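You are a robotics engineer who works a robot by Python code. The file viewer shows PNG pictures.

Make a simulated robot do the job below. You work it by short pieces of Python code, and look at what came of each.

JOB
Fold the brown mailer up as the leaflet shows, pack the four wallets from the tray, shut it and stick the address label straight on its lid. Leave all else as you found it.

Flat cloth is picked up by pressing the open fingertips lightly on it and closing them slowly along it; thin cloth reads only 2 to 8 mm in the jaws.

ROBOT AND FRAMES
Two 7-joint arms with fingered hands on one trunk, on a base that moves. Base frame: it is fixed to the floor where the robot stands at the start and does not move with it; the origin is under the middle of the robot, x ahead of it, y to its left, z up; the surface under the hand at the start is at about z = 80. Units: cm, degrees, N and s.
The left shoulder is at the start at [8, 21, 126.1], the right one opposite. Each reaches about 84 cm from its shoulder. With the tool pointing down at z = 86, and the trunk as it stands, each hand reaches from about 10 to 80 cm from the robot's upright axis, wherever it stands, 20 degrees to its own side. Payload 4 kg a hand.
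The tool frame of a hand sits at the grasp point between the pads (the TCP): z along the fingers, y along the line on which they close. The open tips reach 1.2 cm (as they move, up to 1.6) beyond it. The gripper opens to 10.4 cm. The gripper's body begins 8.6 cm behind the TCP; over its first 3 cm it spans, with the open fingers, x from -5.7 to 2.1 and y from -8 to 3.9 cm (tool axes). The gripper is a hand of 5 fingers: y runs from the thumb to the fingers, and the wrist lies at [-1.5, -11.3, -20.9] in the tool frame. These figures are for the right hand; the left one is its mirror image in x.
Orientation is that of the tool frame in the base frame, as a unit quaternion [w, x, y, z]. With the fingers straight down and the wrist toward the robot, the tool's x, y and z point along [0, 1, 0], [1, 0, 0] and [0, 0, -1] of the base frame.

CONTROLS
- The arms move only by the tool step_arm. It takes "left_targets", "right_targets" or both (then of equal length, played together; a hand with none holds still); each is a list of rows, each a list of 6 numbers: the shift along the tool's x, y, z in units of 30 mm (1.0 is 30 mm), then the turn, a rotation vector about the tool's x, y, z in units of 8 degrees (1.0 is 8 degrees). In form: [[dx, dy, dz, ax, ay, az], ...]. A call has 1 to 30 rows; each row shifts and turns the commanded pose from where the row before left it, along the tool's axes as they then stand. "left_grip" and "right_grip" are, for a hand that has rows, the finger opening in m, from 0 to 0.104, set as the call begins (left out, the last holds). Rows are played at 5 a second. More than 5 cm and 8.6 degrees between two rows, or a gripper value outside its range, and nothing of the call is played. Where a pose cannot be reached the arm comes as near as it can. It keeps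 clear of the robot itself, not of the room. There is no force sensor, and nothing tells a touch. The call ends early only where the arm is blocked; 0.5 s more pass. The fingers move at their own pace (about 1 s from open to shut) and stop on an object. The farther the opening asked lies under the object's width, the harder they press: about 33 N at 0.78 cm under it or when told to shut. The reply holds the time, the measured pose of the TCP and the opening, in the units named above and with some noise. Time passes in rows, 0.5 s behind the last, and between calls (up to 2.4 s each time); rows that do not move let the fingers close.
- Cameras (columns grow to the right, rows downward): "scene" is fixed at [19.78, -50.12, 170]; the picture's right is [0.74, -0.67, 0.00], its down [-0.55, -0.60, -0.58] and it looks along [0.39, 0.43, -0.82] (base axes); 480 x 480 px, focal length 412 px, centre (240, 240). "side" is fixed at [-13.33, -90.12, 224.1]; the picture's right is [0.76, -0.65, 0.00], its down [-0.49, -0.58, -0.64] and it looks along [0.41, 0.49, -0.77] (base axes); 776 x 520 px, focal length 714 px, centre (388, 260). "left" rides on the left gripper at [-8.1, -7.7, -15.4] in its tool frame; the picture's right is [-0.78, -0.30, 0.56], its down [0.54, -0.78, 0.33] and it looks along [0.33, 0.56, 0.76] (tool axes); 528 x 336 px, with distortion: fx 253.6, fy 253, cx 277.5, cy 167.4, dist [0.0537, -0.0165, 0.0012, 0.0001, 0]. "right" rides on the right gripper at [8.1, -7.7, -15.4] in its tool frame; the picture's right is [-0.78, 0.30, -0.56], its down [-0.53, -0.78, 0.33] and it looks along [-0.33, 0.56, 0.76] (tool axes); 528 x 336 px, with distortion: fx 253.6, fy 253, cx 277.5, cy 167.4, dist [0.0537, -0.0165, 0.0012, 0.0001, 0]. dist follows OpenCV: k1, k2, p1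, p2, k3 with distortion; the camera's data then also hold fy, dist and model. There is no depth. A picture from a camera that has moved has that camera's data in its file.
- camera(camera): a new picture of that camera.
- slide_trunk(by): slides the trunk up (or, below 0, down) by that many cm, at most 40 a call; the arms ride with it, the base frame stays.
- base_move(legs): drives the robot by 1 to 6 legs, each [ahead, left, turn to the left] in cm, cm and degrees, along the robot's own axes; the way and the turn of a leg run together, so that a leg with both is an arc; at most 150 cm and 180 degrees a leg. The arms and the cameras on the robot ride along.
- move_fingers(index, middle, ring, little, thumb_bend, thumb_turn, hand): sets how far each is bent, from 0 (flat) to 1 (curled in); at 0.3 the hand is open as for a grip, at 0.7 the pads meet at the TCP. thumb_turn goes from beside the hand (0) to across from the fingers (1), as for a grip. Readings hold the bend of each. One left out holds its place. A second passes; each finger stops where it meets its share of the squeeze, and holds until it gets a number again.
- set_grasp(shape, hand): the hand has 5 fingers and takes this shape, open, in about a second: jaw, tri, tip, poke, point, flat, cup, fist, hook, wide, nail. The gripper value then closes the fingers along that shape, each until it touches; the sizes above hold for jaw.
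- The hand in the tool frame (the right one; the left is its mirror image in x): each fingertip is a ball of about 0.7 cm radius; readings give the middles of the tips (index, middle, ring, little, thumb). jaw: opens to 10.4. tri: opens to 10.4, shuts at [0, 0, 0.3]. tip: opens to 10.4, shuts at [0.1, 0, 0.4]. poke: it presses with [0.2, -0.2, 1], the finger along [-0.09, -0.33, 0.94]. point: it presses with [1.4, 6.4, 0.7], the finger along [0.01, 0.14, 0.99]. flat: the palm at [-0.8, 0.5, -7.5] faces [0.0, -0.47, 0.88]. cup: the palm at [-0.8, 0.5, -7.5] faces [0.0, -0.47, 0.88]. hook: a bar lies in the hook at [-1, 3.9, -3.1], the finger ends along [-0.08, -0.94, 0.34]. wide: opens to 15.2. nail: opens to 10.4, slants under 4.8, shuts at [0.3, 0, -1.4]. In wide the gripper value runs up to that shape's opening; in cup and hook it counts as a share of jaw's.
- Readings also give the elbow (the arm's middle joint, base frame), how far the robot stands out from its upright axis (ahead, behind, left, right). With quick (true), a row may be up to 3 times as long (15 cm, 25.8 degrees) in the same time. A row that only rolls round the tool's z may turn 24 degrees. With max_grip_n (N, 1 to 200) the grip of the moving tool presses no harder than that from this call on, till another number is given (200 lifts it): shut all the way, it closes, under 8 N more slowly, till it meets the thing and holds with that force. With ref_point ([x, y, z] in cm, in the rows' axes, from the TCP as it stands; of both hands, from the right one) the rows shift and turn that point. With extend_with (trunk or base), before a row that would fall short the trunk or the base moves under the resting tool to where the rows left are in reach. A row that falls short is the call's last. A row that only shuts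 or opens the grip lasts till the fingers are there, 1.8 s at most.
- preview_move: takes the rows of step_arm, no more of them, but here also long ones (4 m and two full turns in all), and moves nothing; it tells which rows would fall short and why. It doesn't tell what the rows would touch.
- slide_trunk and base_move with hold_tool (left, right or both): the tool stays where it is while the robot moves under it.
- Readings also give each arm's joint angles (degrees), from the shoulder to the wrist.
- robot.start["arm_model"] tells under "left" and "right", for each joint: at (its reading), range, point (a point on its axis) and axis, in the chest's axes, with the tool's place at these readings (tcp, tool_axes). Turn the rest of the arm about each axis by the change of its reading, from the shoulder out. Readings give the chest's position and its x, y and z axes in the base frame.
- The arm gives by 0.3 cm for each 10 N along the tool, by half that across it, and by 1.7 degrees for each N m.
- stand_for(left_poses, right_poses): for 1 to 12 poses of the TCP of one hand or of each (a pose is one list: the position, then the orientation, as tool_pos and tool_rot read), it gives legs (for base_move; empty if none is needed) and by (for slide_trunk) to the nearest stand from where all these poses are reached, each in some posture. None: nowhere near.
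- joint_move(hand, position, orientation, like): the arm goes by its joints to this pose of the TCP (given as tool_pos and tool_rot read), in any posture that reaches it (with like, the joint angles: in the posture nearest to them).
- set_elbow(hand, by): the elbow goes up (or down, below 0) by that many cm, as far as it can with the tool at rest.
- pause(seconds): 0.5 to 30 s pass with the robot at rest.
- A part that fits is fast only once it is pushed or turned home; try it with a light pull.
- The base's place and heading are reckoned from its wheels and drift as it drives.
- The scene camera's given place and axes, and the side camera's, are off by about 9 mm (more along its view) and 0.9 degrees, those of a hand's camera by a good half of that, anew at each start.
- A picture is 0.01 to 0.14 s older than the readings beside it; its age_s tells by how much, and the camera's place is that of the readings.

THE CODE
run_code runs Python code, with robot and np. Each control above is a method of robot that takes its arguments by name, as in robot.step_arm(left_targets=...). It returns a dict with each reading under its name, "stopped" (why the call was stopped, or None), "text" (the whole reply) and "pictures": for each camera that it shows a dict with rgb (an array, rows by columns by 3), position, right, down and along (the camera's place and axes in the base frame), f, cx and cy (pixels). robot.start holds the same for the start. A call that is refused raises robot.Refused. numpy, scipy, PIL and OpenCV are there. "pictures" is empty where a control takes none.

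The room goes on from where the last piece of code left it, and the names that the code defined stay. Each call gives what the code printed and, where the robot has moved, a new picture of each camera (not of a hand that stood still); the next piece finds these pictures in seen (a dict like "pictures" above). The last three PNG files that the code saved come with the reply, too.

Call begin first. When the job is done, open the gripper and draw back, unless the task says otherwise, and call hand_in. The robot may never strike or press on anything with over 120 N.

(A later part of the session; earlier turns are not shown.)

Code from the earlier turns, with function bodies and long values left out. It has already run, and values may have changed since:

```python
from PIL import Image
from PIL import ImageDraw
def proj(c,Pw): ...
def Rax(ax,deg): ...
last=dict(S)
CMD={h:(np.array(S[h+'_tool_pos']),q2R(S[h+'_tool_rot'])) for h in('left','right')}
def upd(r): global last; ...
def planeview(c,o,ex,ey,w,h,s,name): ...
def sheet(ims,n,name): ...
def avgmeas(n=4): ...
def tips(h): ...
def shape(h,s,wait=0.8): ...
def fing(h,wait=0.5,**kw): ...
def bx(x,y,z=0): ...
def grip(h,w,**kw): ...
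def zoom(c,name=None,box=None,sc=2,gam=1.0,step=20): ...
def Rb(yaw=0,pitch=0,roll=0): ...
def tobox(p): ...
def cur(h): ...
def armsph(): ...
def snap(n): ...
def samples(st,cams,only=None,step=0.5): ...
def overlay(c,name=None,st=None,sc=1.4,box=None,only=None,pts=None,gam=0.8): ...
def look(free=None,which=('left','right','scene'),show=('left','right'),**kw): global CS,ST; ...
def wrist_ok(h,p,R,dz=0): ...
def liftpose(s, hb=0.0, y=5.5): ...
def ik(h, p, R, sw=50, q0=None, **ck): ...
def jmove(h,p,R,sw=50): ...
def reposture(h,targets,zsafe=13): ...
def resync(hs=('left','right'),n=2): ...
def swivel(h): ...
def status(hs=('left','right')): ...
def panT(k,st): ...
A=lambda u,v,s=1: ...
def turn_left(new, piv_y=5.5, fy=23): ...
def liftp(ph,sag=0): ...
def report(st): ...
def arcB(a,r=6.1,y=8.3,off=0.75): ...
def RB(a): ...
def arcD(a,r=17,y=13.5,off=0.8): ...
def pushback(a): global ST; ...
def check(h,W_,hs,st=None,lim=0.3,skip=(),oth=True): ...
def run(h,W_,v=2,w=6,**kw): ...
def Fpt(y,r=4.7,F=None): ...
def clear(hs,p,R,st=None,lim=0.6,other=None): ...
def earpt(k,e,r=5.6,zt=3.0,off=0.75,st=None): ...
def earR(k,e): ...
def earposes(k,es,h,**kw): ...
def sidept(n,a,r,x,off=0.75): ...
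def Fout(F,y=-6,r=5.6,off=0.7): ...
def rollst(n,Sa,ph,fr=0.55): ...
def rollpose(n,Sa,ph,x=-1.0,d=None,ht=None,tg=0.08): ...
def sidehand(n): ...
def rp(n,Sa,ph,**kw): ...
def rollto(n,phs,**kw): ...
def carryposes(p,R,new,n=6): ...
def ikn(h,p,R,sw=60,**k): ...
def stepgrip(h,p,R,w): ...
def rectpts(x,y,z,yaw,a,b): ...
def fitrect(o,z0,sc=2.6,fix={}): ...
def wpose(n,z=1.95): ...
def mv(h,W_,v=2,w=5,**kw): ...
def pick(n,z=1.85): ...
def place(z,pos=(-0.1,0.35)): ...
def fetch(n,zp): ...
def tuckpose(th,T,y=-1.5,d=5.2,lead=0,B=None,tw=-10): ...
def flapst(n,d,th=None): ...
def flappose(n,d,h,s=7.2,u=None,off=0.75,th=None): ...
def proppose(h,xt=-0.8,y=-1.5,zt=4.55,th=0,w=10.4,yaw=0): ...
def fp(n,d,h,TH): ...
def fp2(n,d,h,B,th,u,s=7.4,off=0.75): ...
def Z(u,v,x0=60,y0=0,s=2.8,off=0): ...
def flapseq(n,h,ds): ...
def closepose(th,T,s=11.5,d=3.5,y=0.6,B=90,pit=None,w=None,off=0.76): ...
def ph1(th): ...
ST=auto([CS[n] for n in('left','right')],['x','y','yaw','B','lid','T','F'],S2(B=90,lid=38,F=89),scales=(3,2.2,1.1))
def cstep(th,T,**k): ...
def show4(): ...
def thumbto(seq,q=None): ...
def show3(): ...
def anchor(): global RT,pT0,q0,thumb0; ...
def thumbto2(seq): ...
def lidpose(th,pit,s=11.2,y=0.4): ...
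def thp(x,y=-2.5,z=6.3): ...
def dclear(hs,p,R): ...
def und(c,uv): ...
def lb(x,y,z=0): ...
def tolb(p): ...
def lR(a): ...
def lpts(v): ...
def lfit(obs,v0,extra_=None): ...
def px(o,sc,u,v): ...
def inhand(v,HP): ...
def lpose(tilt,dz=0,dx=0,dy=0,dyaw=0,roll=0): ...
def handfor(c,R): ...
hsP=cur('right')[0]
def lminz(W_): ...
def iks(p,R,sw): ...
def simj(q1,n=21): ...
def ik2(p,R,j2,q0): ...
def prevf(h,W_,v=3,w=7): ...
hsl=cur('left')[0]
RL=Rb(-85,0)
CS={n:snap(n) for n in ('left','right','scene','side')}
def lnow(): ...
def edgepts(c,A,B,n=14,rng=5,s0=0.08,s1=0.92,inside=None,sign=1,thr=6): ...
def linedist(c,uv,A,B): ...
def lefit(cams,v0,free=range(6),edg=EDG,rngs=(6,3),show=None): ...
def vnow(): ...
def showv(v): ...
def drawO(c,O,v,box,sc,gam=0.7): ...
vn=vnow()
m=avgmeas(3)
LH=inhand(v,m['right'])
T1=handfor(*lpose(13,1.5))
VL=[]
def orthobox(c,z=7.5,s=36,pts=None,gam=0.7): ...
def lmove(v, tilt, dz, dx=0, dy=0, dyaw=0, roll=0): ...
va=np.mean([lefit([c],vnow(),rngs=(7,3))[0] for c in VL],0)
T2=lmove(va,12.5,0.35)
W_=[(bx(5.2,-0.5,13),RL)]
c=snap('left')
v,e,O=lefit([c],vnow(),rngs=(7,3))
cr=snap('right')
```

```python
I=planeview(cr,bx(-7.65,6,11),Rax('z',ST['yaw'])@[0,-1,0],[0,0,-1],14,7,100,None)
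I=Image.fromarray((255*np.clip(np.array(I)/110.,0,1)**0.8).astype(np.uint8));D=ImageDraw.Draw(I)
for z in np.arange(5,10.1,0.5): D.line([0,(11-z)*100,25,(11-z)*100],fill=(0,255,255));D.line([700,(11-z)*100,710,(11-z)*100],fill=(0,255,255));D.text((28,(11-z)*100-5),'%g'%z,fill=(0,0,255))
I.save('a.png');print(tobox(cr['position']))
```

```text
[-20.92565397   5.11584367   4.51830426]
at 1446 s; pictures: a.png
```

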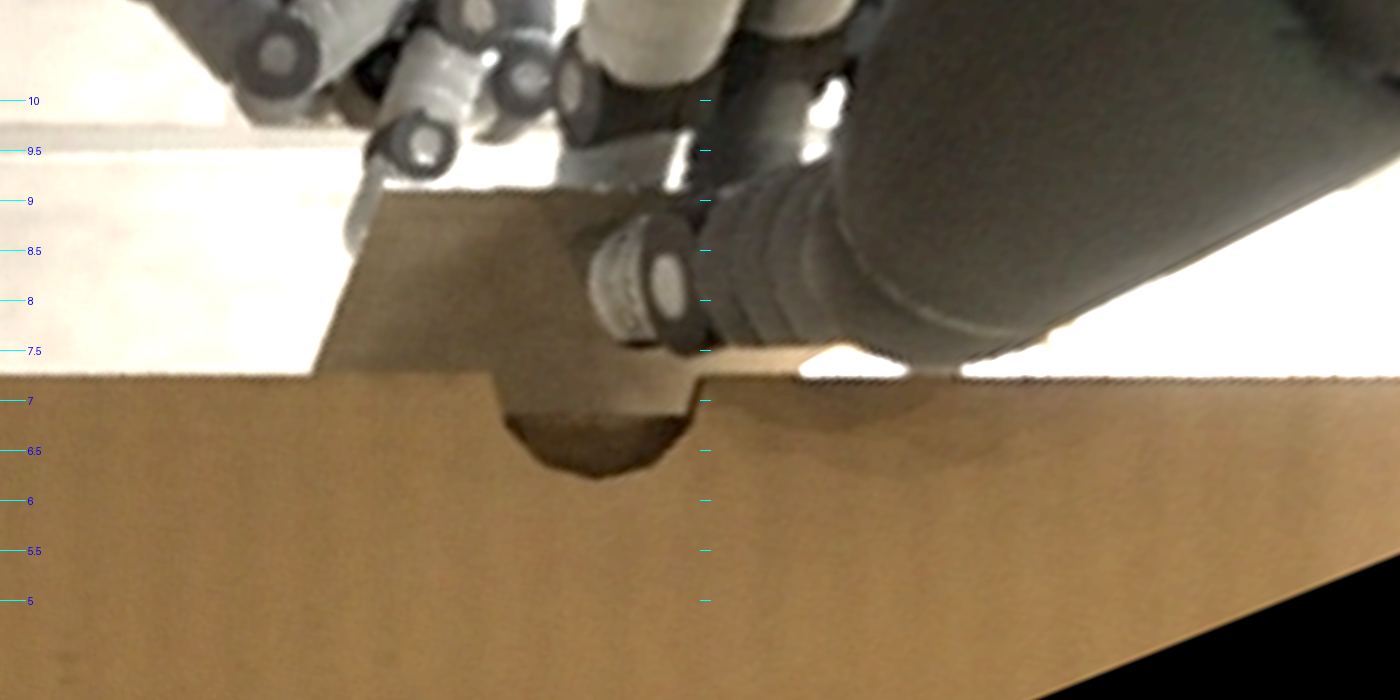

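```python
cs=[snap('left') for _ in range(3)]
va=np.mean([lefit([c],vnow(),rngs=(7,3))[0] for c in cs],0);showv(va)
T3=lmove(va,14.0,0.0,dy=-0.05);print((T3[0]-CMD['right'][0]).round(2),clear(hsP,*T3,ST,1.5))
mv('right',[T3],0.15,0.5);upd(robot.pause(seconds=0.5))
oP=np.array([-0.23,0.07,0.31])
def ltip(p): return np.array(p)-RL@oP
W_=[(ltip(bx(4.6,-1.95,9.8)),RL)]
print(check('left',W_,hsl));mv('left',W_,0.7,5);upd(robot.pause(seconds=0.7))
c=snap('left');v,e,O=lefit([c],vnow(),rngs=(7,3));showv(v);print(e,len(O));showv(vnow());status();print(tobox(tips('left')[0]).round(2),last['right_fingertips'])
cr=snap('right')
sheet([orthobox(c),zoom(c,box=(250,110,528,320),sc=3.2,gam=0.7)],2,'a.png')
```

```text
centre [ 0.06 -2.03  9.21] yaw-box 0.21 tilt 12.4 roll 0.6 far mid [ 5.58 -2.01  7.99] far z [8.03 7.96] far-edge yaw 0.09
[ 0.13  0.06 -0.22] ['F:th2 0.8', 'lid:th2 1.0', 'T:th2 1.1']
0
centre [ 0.15 -1.85  9.12] yaw-box -0.64 tilt 13.4 roll 1.0 far mid [ 5.64 -1.92  7.81] far z [7.87 7.74] far-edge yaw -0.88
0.17 43
centre [ 0.17 -2.03  8.73] yaw-box 0.19 tilt 13.3 roll -0.9 far mid [ 5.66 -2.01  7.43] far z [7.38 7.49] far-edge yaw 0.40
left box [ 4.71 -1.79 10.19] err [-0.11  0.07  0.08] 0.5 w 0.0 J [23, 81, -102, 64, 118, -51, -58] elb [-22.  24.  39.] sw 95
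right box [-4.37 -2.    9.67] err [ 0.14 -0.03 -0.04] 0.2 w 0.02 J [42, -20, -65, 69, 7, 60, -33] elb [-57. -26.  15.] sw -36
[ 4.53 -1.83  9.82] [[0.64, 0.64, 0.35], [-1.11, 0.5, 0.31], [-2.64, 0.41, -0.01], [-4.31, 0.39, -1.19], [-0.06, -0.47, 0.28]]
at 1450 s; pictures: scene, left, side, a.png
```

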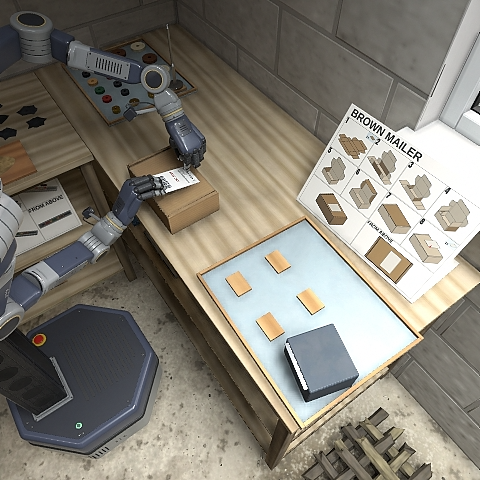

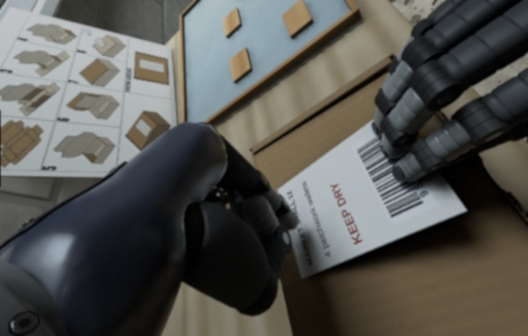

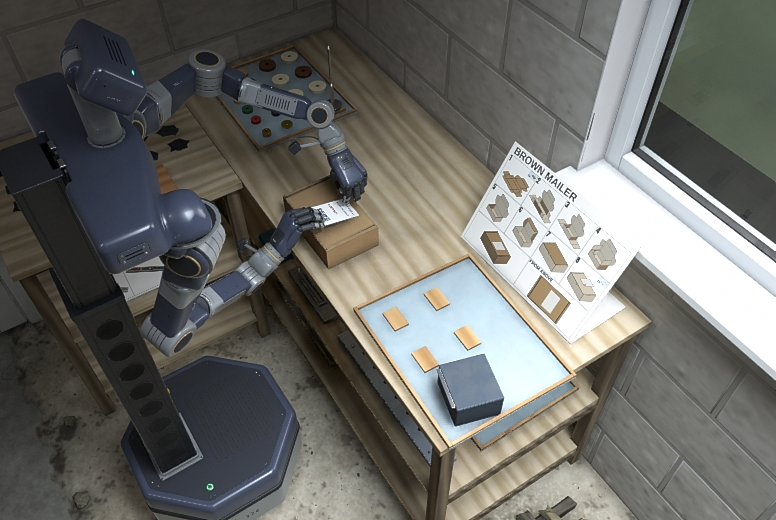

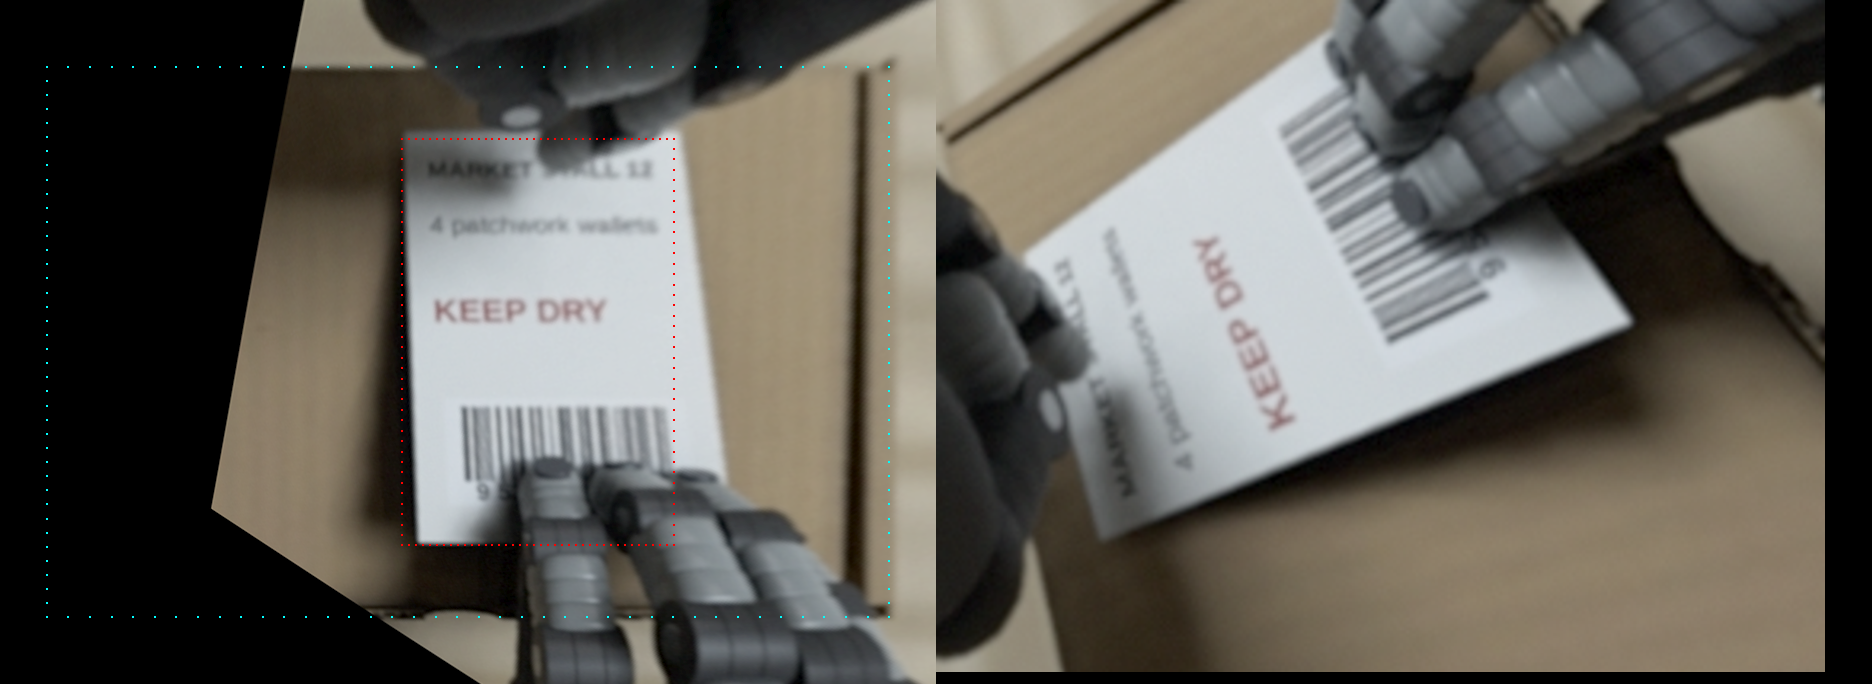

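```python
def avgtip(h,n=4):
    a=[];b=[]
    for _ in range(n):
        upd(robot.pause(seconds=0.5));a.append(tobox(tips(h)));b.append(last[h+'_fingertips'])
    return np.mean(a,0),np.mean(b,0)
for z in (8.9,8.55,8.25):
    mv('left',[(ltip(bx(4.65,-2.05,z)),RL)],0.2,2)
    a,b=avgtip('left',2);print(z,a[0].round(2),b[0].round(2),last['right_fingertips'])
c=snap('left');v,e,O=lefit([c],vnow(),rngs=(7,3));showv(v);print(e,len(O))
sheet([orthobox(c),zoom(c,box=(250,110,528,320),sc=3.2,gam=0.7)],2,'a.png')
```

```text
8.9 [ 4.57 -2.04  8.98] [-0.18  0.02  0.37] [[0.64, 0.64, 0.35], [-1.11, 0.5, 0.31], [-2.64, 0.41, -0.01], [-4.31, 0.39, -1.19], [-0.06, -0.47, 0.28]]
8.55 [ 4.6  -2.03  8.76] [-0.18  0.02  0.37] [[0.64, 0.64, 0.35], [-1.11, 0.5, 0.31], [-2.64, 0.41, -0.01], [-4.31, 0.39, -1.19], [-0.06, -0.47, 0.28]]
8.25 [ 4.78 -2.07  8.81] [-0.2   0.04  0.31] [[0.64, 0.64, 0.35], [-1.11, 0.5, 0.31], [-2.64, 0.41, -0.01], [-4.31, 0.39, -1.19], [0.13, -0.48, 0.37]]
centre [ 0.14 -1.93  8.88] yaw-box -0.26 tilt 11.8 roll -0.1 far mid [ 5.67 -1.96  7.73] far z [7.72 7.73] far-edge yaw -0.25
0.07 38
at 1456 s; pictures: scene, left, side, a.png
```

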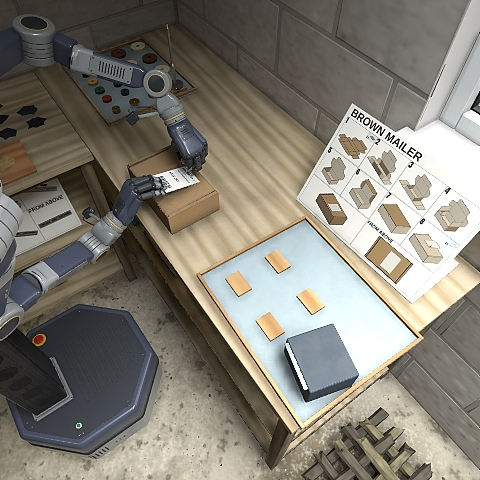

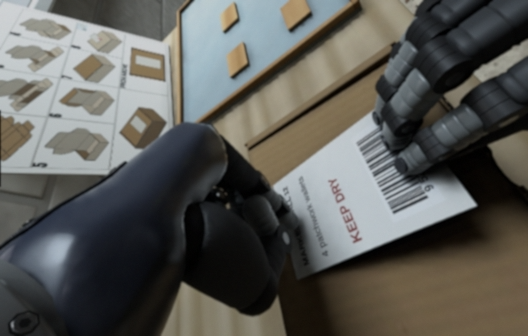

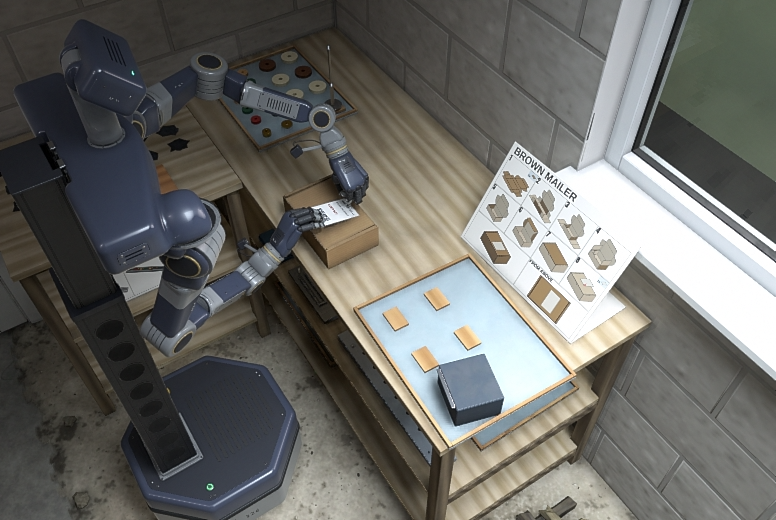

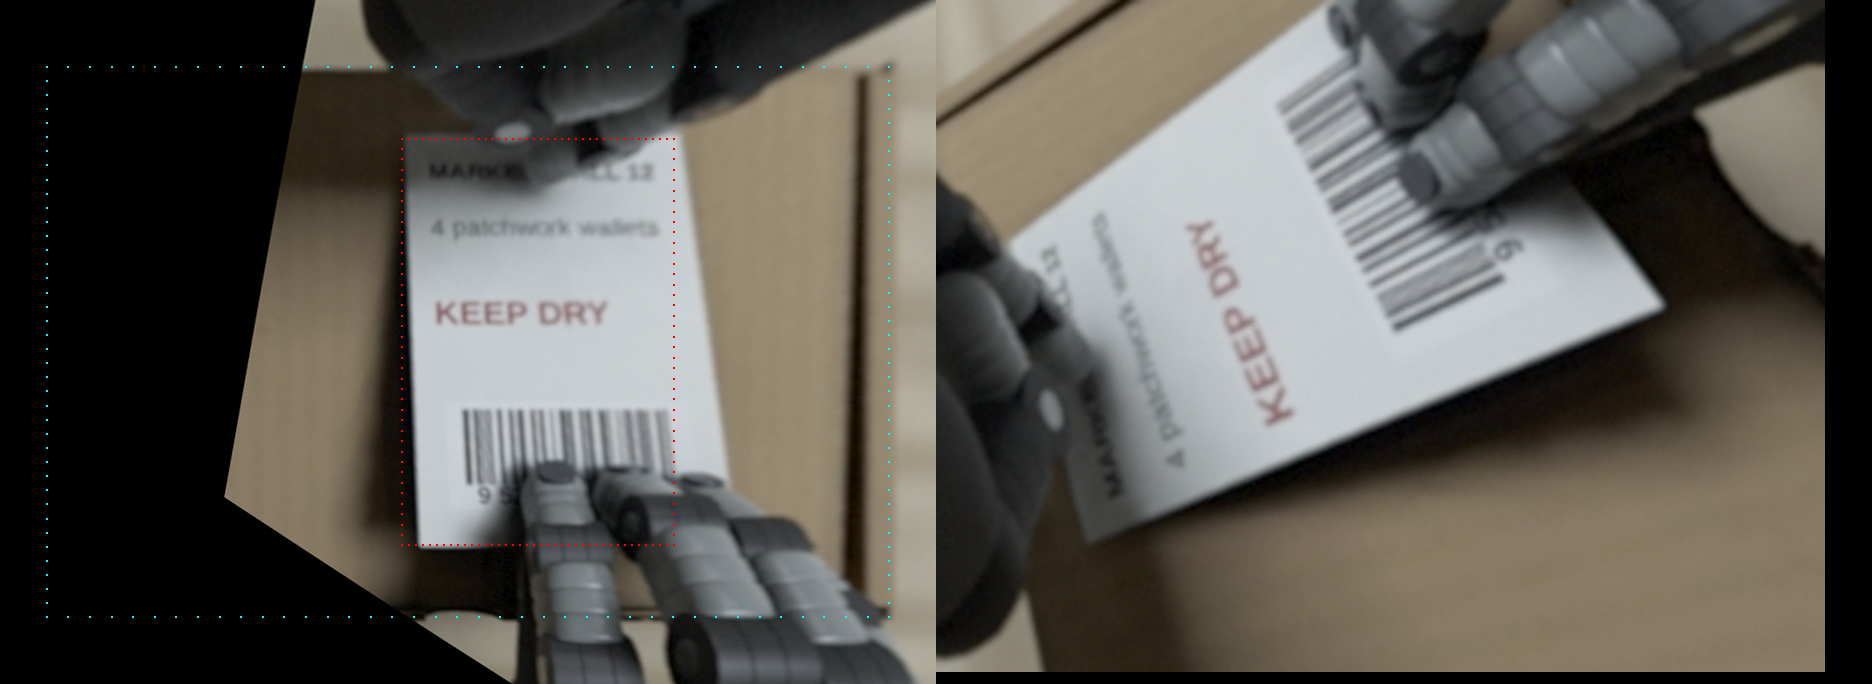

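```python
fing('right',index=0.58,middle=0.58,ring=0.58,little=0.58);print(last['right_fingertips'])
c=snap('left');v,e,O=lefit([c],vnow(),rngs=(7,3));showv(v);print(e,len(O));vP=v.copy()
p,R=CMD['right'];ex_=Rax('z',ST['yaw'])@np.array([1.,0,0])
ims=[zoom(c,box=(250,110,528,320),sc=3.2,gam=0.7)]
for d in (1.2,2.2,4.0):
    mv('right',[(p-d*ex_+[0,0,0.05],R)],0.2,1);c=snap('left');ims.append(zoom(c,box=(250,110,528,320),sc=3.2,gam=0.7))
sheet(ims,2,'a.png');status()
orthobox(c).save('b.png')
```

```text
[[0.47, 2.2, 0.43], [-1.22, 2.18, 0.28], [-2.81, 2.19, 0.09], [-4.11, 2.54, -1.19], [0.13, -0.48, 0.37]]
centre [ 0.18 -1.92  8.88] yaw-box -0.22 tilt 13.0 roll -0.0 far mid [ 5.68 -1.94  7.61] far z [7.6  7.61] far-edge yaw -0.21
0.1 37
left box [ 4.88 -1.89  8.82] err [0.01 0.07 0.26] 0.5 w 0.0 J [22, 79, -103, 62, 119, -50, -60] elb [-22.  24.  38.] sw 95
right box [-8.55 -2.02  9.72] err [-0.04 -0.05 -0.04] 0.5 w 1.38 J [32, -26, -54, 73, 4, 62, -32] elb [-60. -26.  17.] sw -46
at 1463 s; pictures: scene, right, side, a.png, b.png
```

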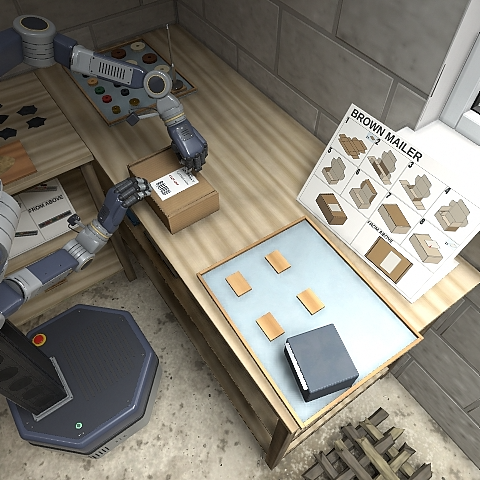

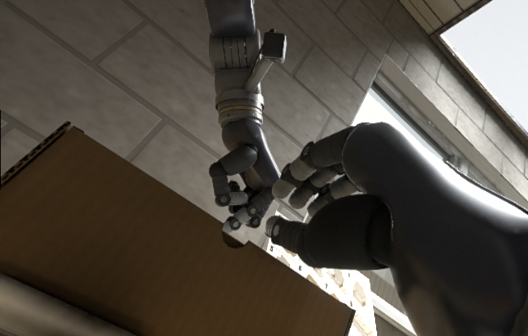

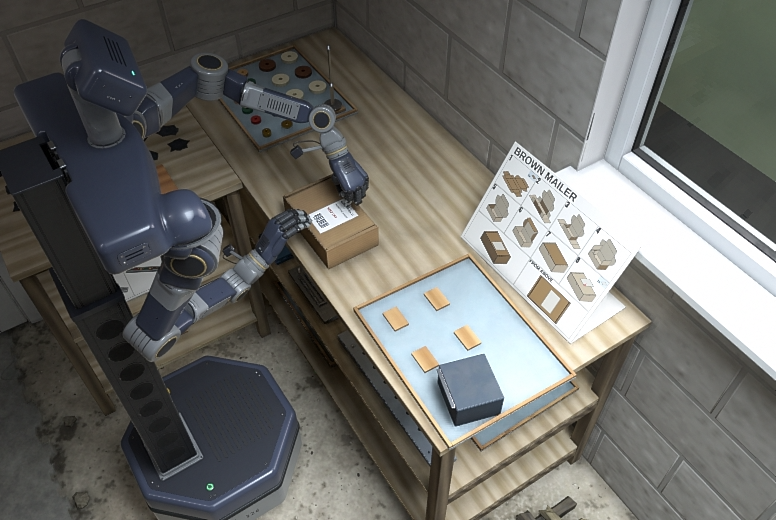

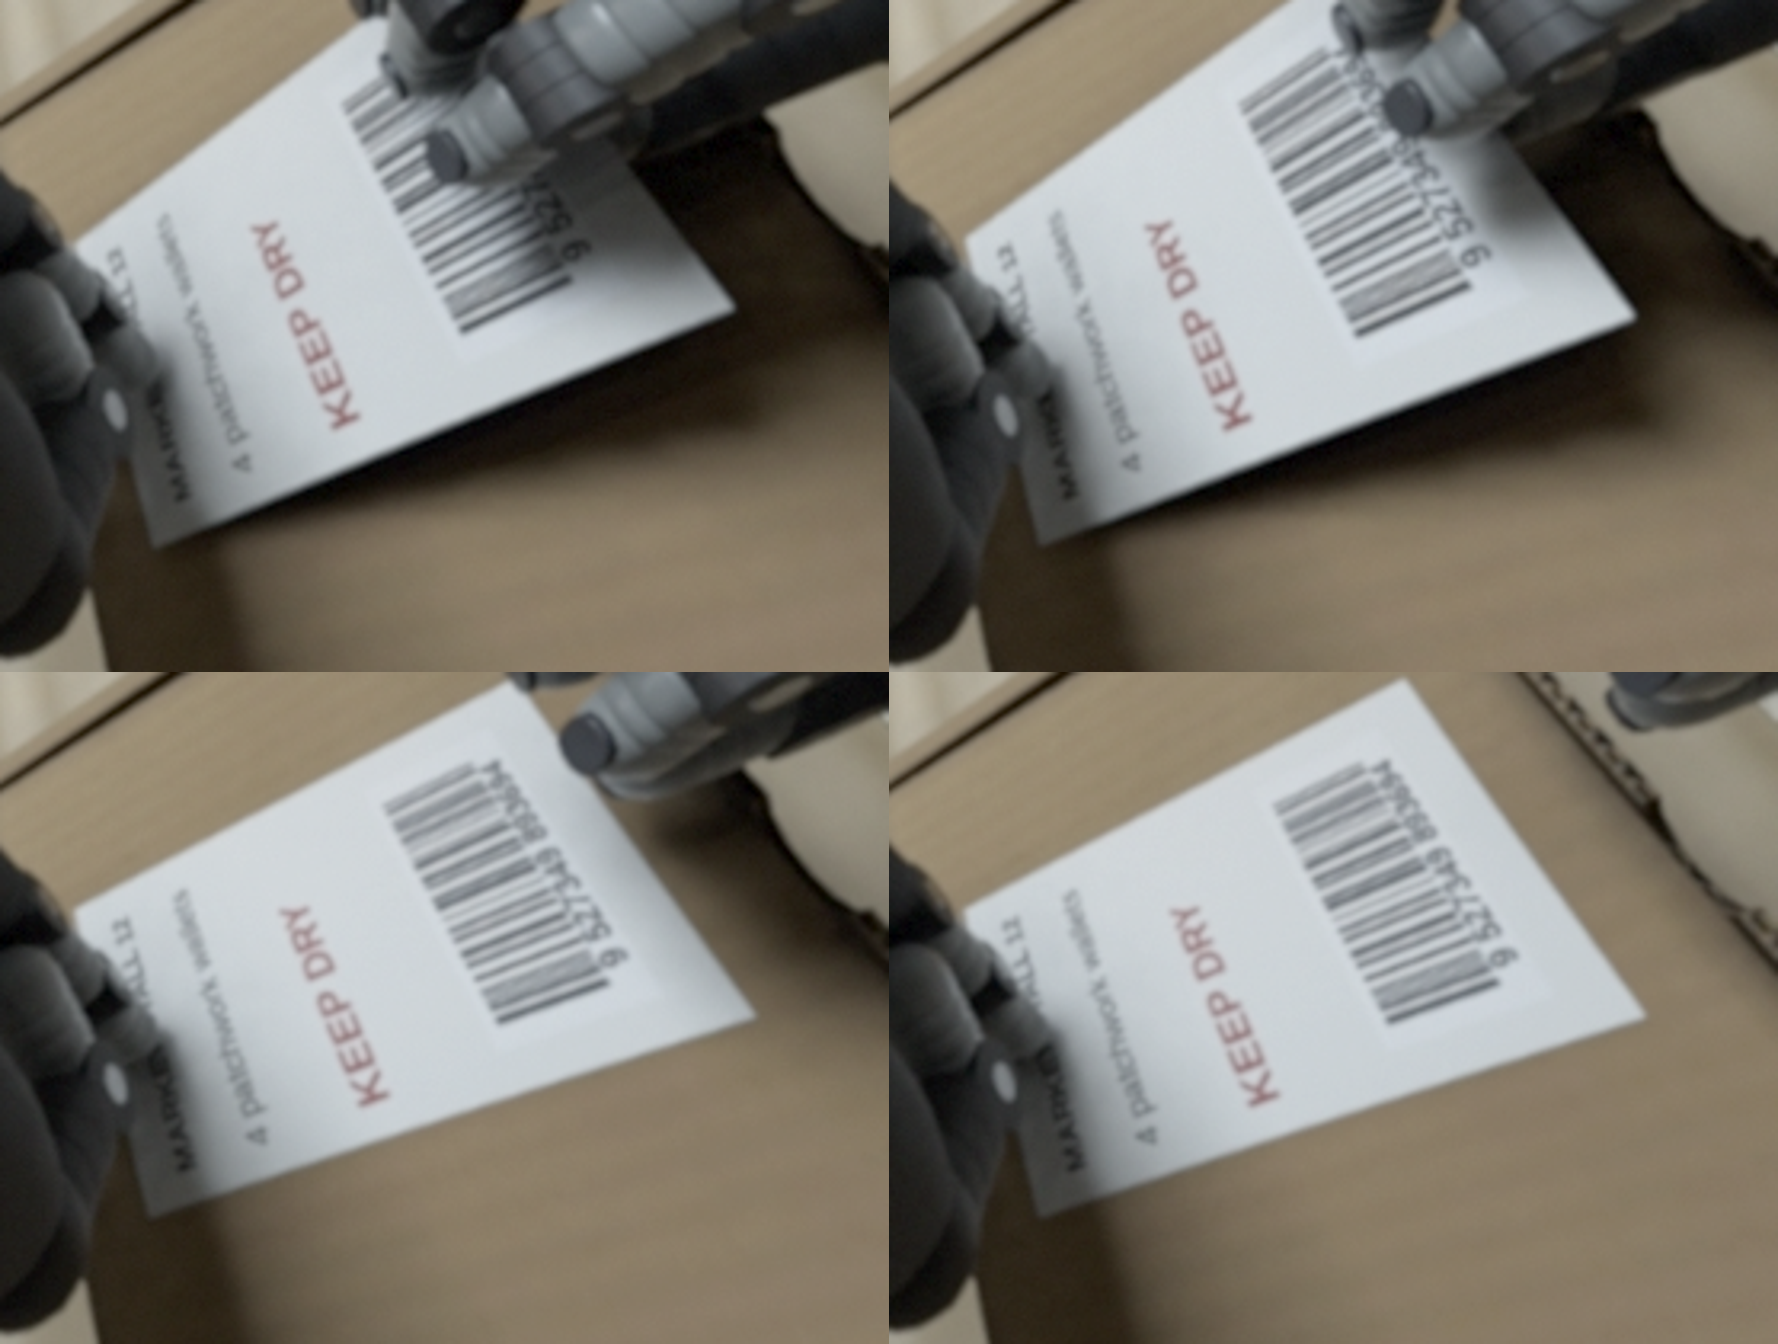

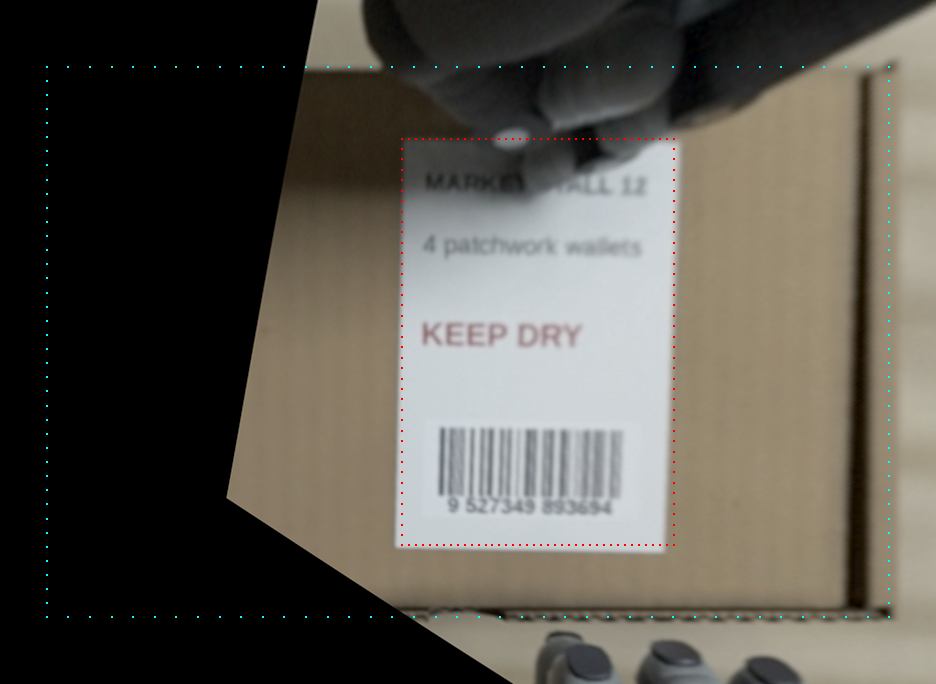

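```python
p,R=CMD['right']
W_=[(p+[-1.5,-4,3],R),(p+[-1.5,-16,6],R)]
print(check('right',W_,cur('right')[0]))
mv('right',W_,1,3);status(['right'])
def press(x,y,zc,dz=0.35,hold=1.0):
    W_=[(CMD['left'][0]*[1,1,0]+[0,0,9.9],RL),(ltip(bx(x,y,10.2)),RL),(ltip(bx(x,y,zc+0.4)),RL)]
    mv('left',W_,0.6,2)
    mv('left',[(ltip(bx(x,y,zc-dz)),RL)],0.15,2)
    a,b=avgtip('left',int(hold*2)+1);print((x,y),'cmd',round(zc-dz,2),'tip',a[0].round(2),b[0].round(2))
press(0,-1.94,8.25)
c=snap('left');cr=snap('right')
sheet([orthobox(c),zoom(cr,sc=1.8,gam=0.6)],2,'a.png')
```

```text
0
right box [-10.11 -18.12  15.6 ] err [ 0.13 -0.18 -0.16] 0.5 w 1.38 J [4, -36, -9, 100, -5, 52, -6] elb [-66. -31.  20.] sw -20
(0, -1.94) cmd 7.9 tip [ 0.   -1.83  8.25] [-0.24 -0.06  0.27]
at 1473 s; pictures: scene, right, left, side, a.png
```

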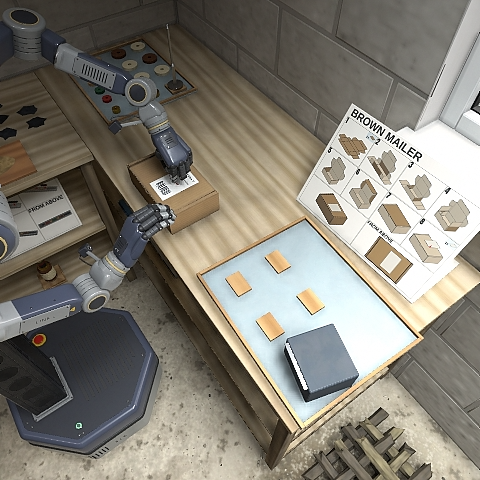

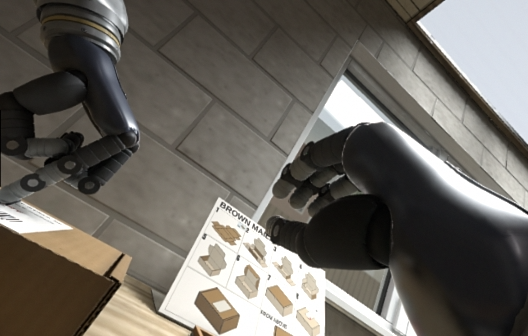

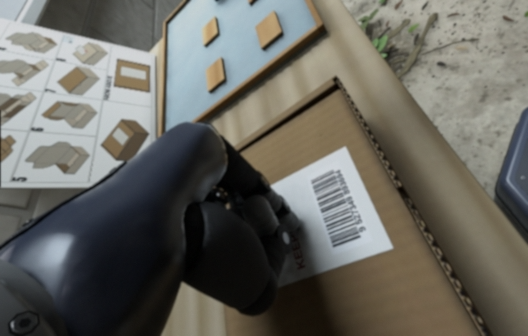

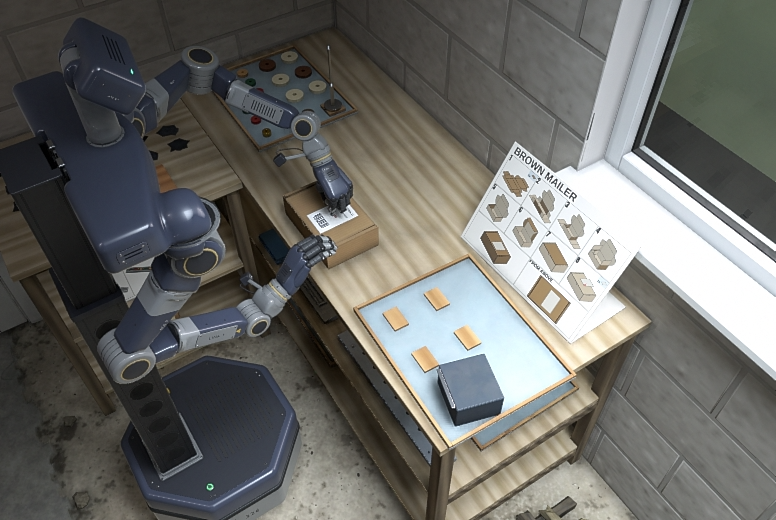

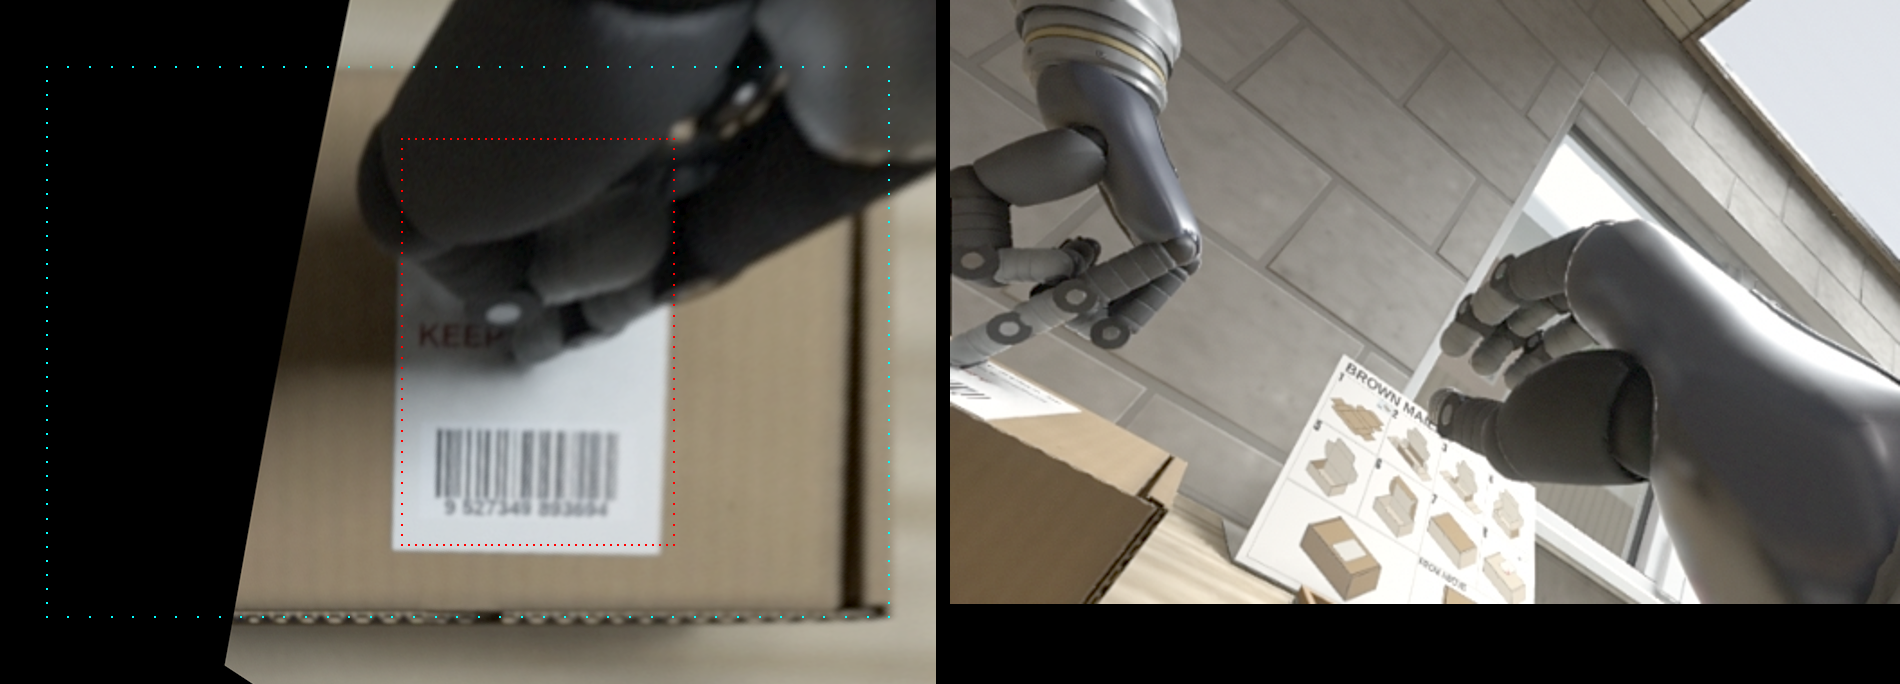

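```python
mv('left',[(ltip(bx(0,-1.94,7.7)),RL)],0.15,2);a,b=avgtip('left',3);print(a[0].round(2))
def zc(x): return 8.22+0.05*x
for x,y in ((-4,-1.94),(-4.2,0.6),(-4.2,-4.5),(4.2,-4.5),(4.2,0.6)):
    press(x,y,zc(x),0.4,0.5)
mv('left',[(CMD['left'][0]+[0,0,3],RL),(bx(8,0,18),RL)],1,3);upd(robot.pause(seconds=1))
c=snap('left');orthobox(c).save('a.png')
```

```text
[-0.07 -1.89  8.16]
(-4, -1.94) cmd 7.62 tip [-3.92 -1.92  8.03] [-0.2   0.05  0.3 ]
(-4.2, 0.6) cmd 7.61 tip [-4.34  0.62  8.01] [-0.19  0.    0.3 ]
(-4.2, -4.5) cmd 7.61 tip [-4.39 -4.52  8.06] [-0.26  0.02  0.26]
(4.2, -4.5) cmd 8.03 tip [ 4.02 -4.31  8.29] [-0.24 -0.07  0.28]
(4.2, 0.6) cmd 8.03 tip [3.98 0.53 8.35] [-0.27  0.09  0.31]
at 1511 s; pictures: scene, left, side, a.png
```

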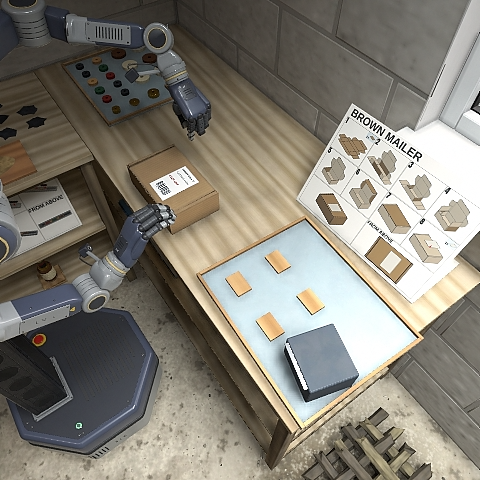

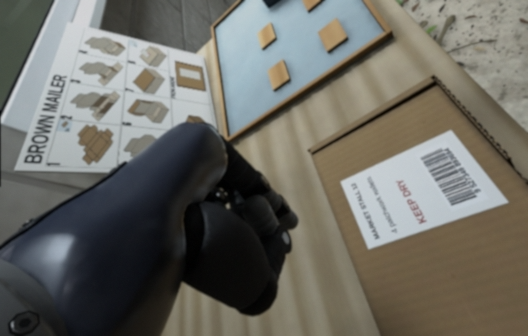

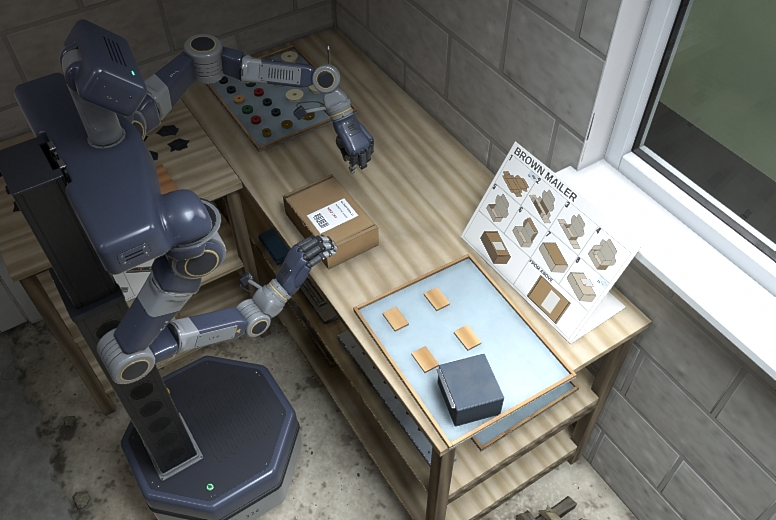

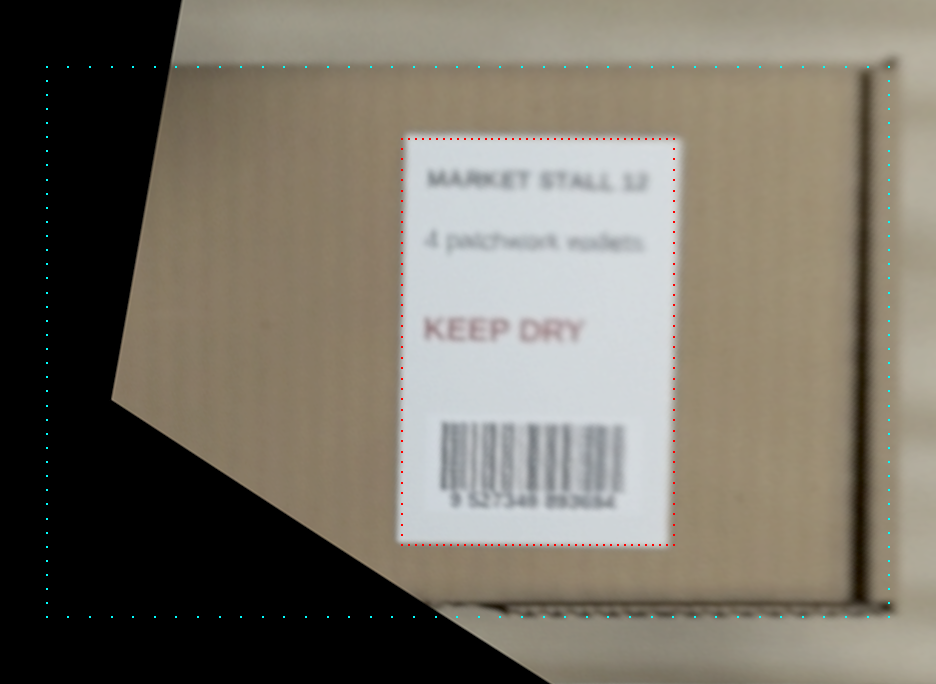

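```python
shape('left','jaw');grip('left',6.0,max_grip_n=10);upd(robot.pause(seconds=0.5));print(last['left_fingertips'])
RT=Rb(-90,0);hsl=cur('left')[0]
mv('left',[(bx(0,2.2,12),RT)],1,3)
print(tobox(tips('left')).round(2))
mv('left',[(bx(0,2.2,8.9),RT)],0.4,3);upd(robot.pause(seconds=0.5))
c0=snap('left');print(tobox(tips('left')).round(2))
mv('left',[(bx(0,2.2,8.35),RT)],0.15,3);a,b=avgtip('left',2);print(a.round(2),b.round(2))
c1=snap('left')
grip('left',5.2,max_grip_n=10);a,b=avgtip('left',3);print(a.round(2),b.round(2))
c2=snap('left')
mv('left',[(bx(0,2.2,12),RT)],0.4,3);mv('left',[(bx(8,0,18),RL)],1,3);upd(robot.pause(seconds=1))
c3=snap('left')
sheet([orthobox(c) for c in (c1,c2,c,c3)],2,'a.png')
```

```text
[[-0.65, 3.75, 0.41], [1.12, 3.7, 0.35], [2.67, 3.84, 0.07], [4.2, 3.93, -1.24], [-0.01, -3.74, 0.26]]
[[-0.65 -1.51 11.65]
 [ 1.12 -1.46 11.71]
 [ 2.67 -1.61 11.99]
 [ 4.2  -1.7  13.31]
 [ 0.02  5.98 11.8 ]]
[[-0.77 -1.22  8.66]
 [ 1.   -1.18  8.72]
 [ 2.55 -1.33  9.01]
 [ 4.07 -1.43 10.33]
 [-0.09  6.27  8.81]]
[[-0.66 -1.53  8.14]
 [ 1.11 -1.49  8.21]
 [ 2.66 -1.63  8.5 ]
 [ 4.18 -1.73  9.82]
 [ 0.02  5.96  8.27]] [[-0.65  3.75  0.41]
 [ 1.12  3.7   0.35]
 [ 2.67  3.84  0.07]
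 [ 4.2   3.93 -1.24]
 [-0.01 -3.74  0.26]]
[[-0.61 -1.    8.18]
 [ 1.14 -0.94  8.18]
 [ 2.72 -1.19  8.56]
 [ 4.18 -1.22  9.8 ]
 [ 0.01  5.68  8.25]] [[-0.61  3.34  0.41]
 [ 1.14  3.26  0.42]
 [ 2.73  3.51  0.05]
 [ 4.19  3.53 -1.19]
 [-0.02 -3.34  0.33]]
at 1531 s; pictures: scene, left, side, a.png
```

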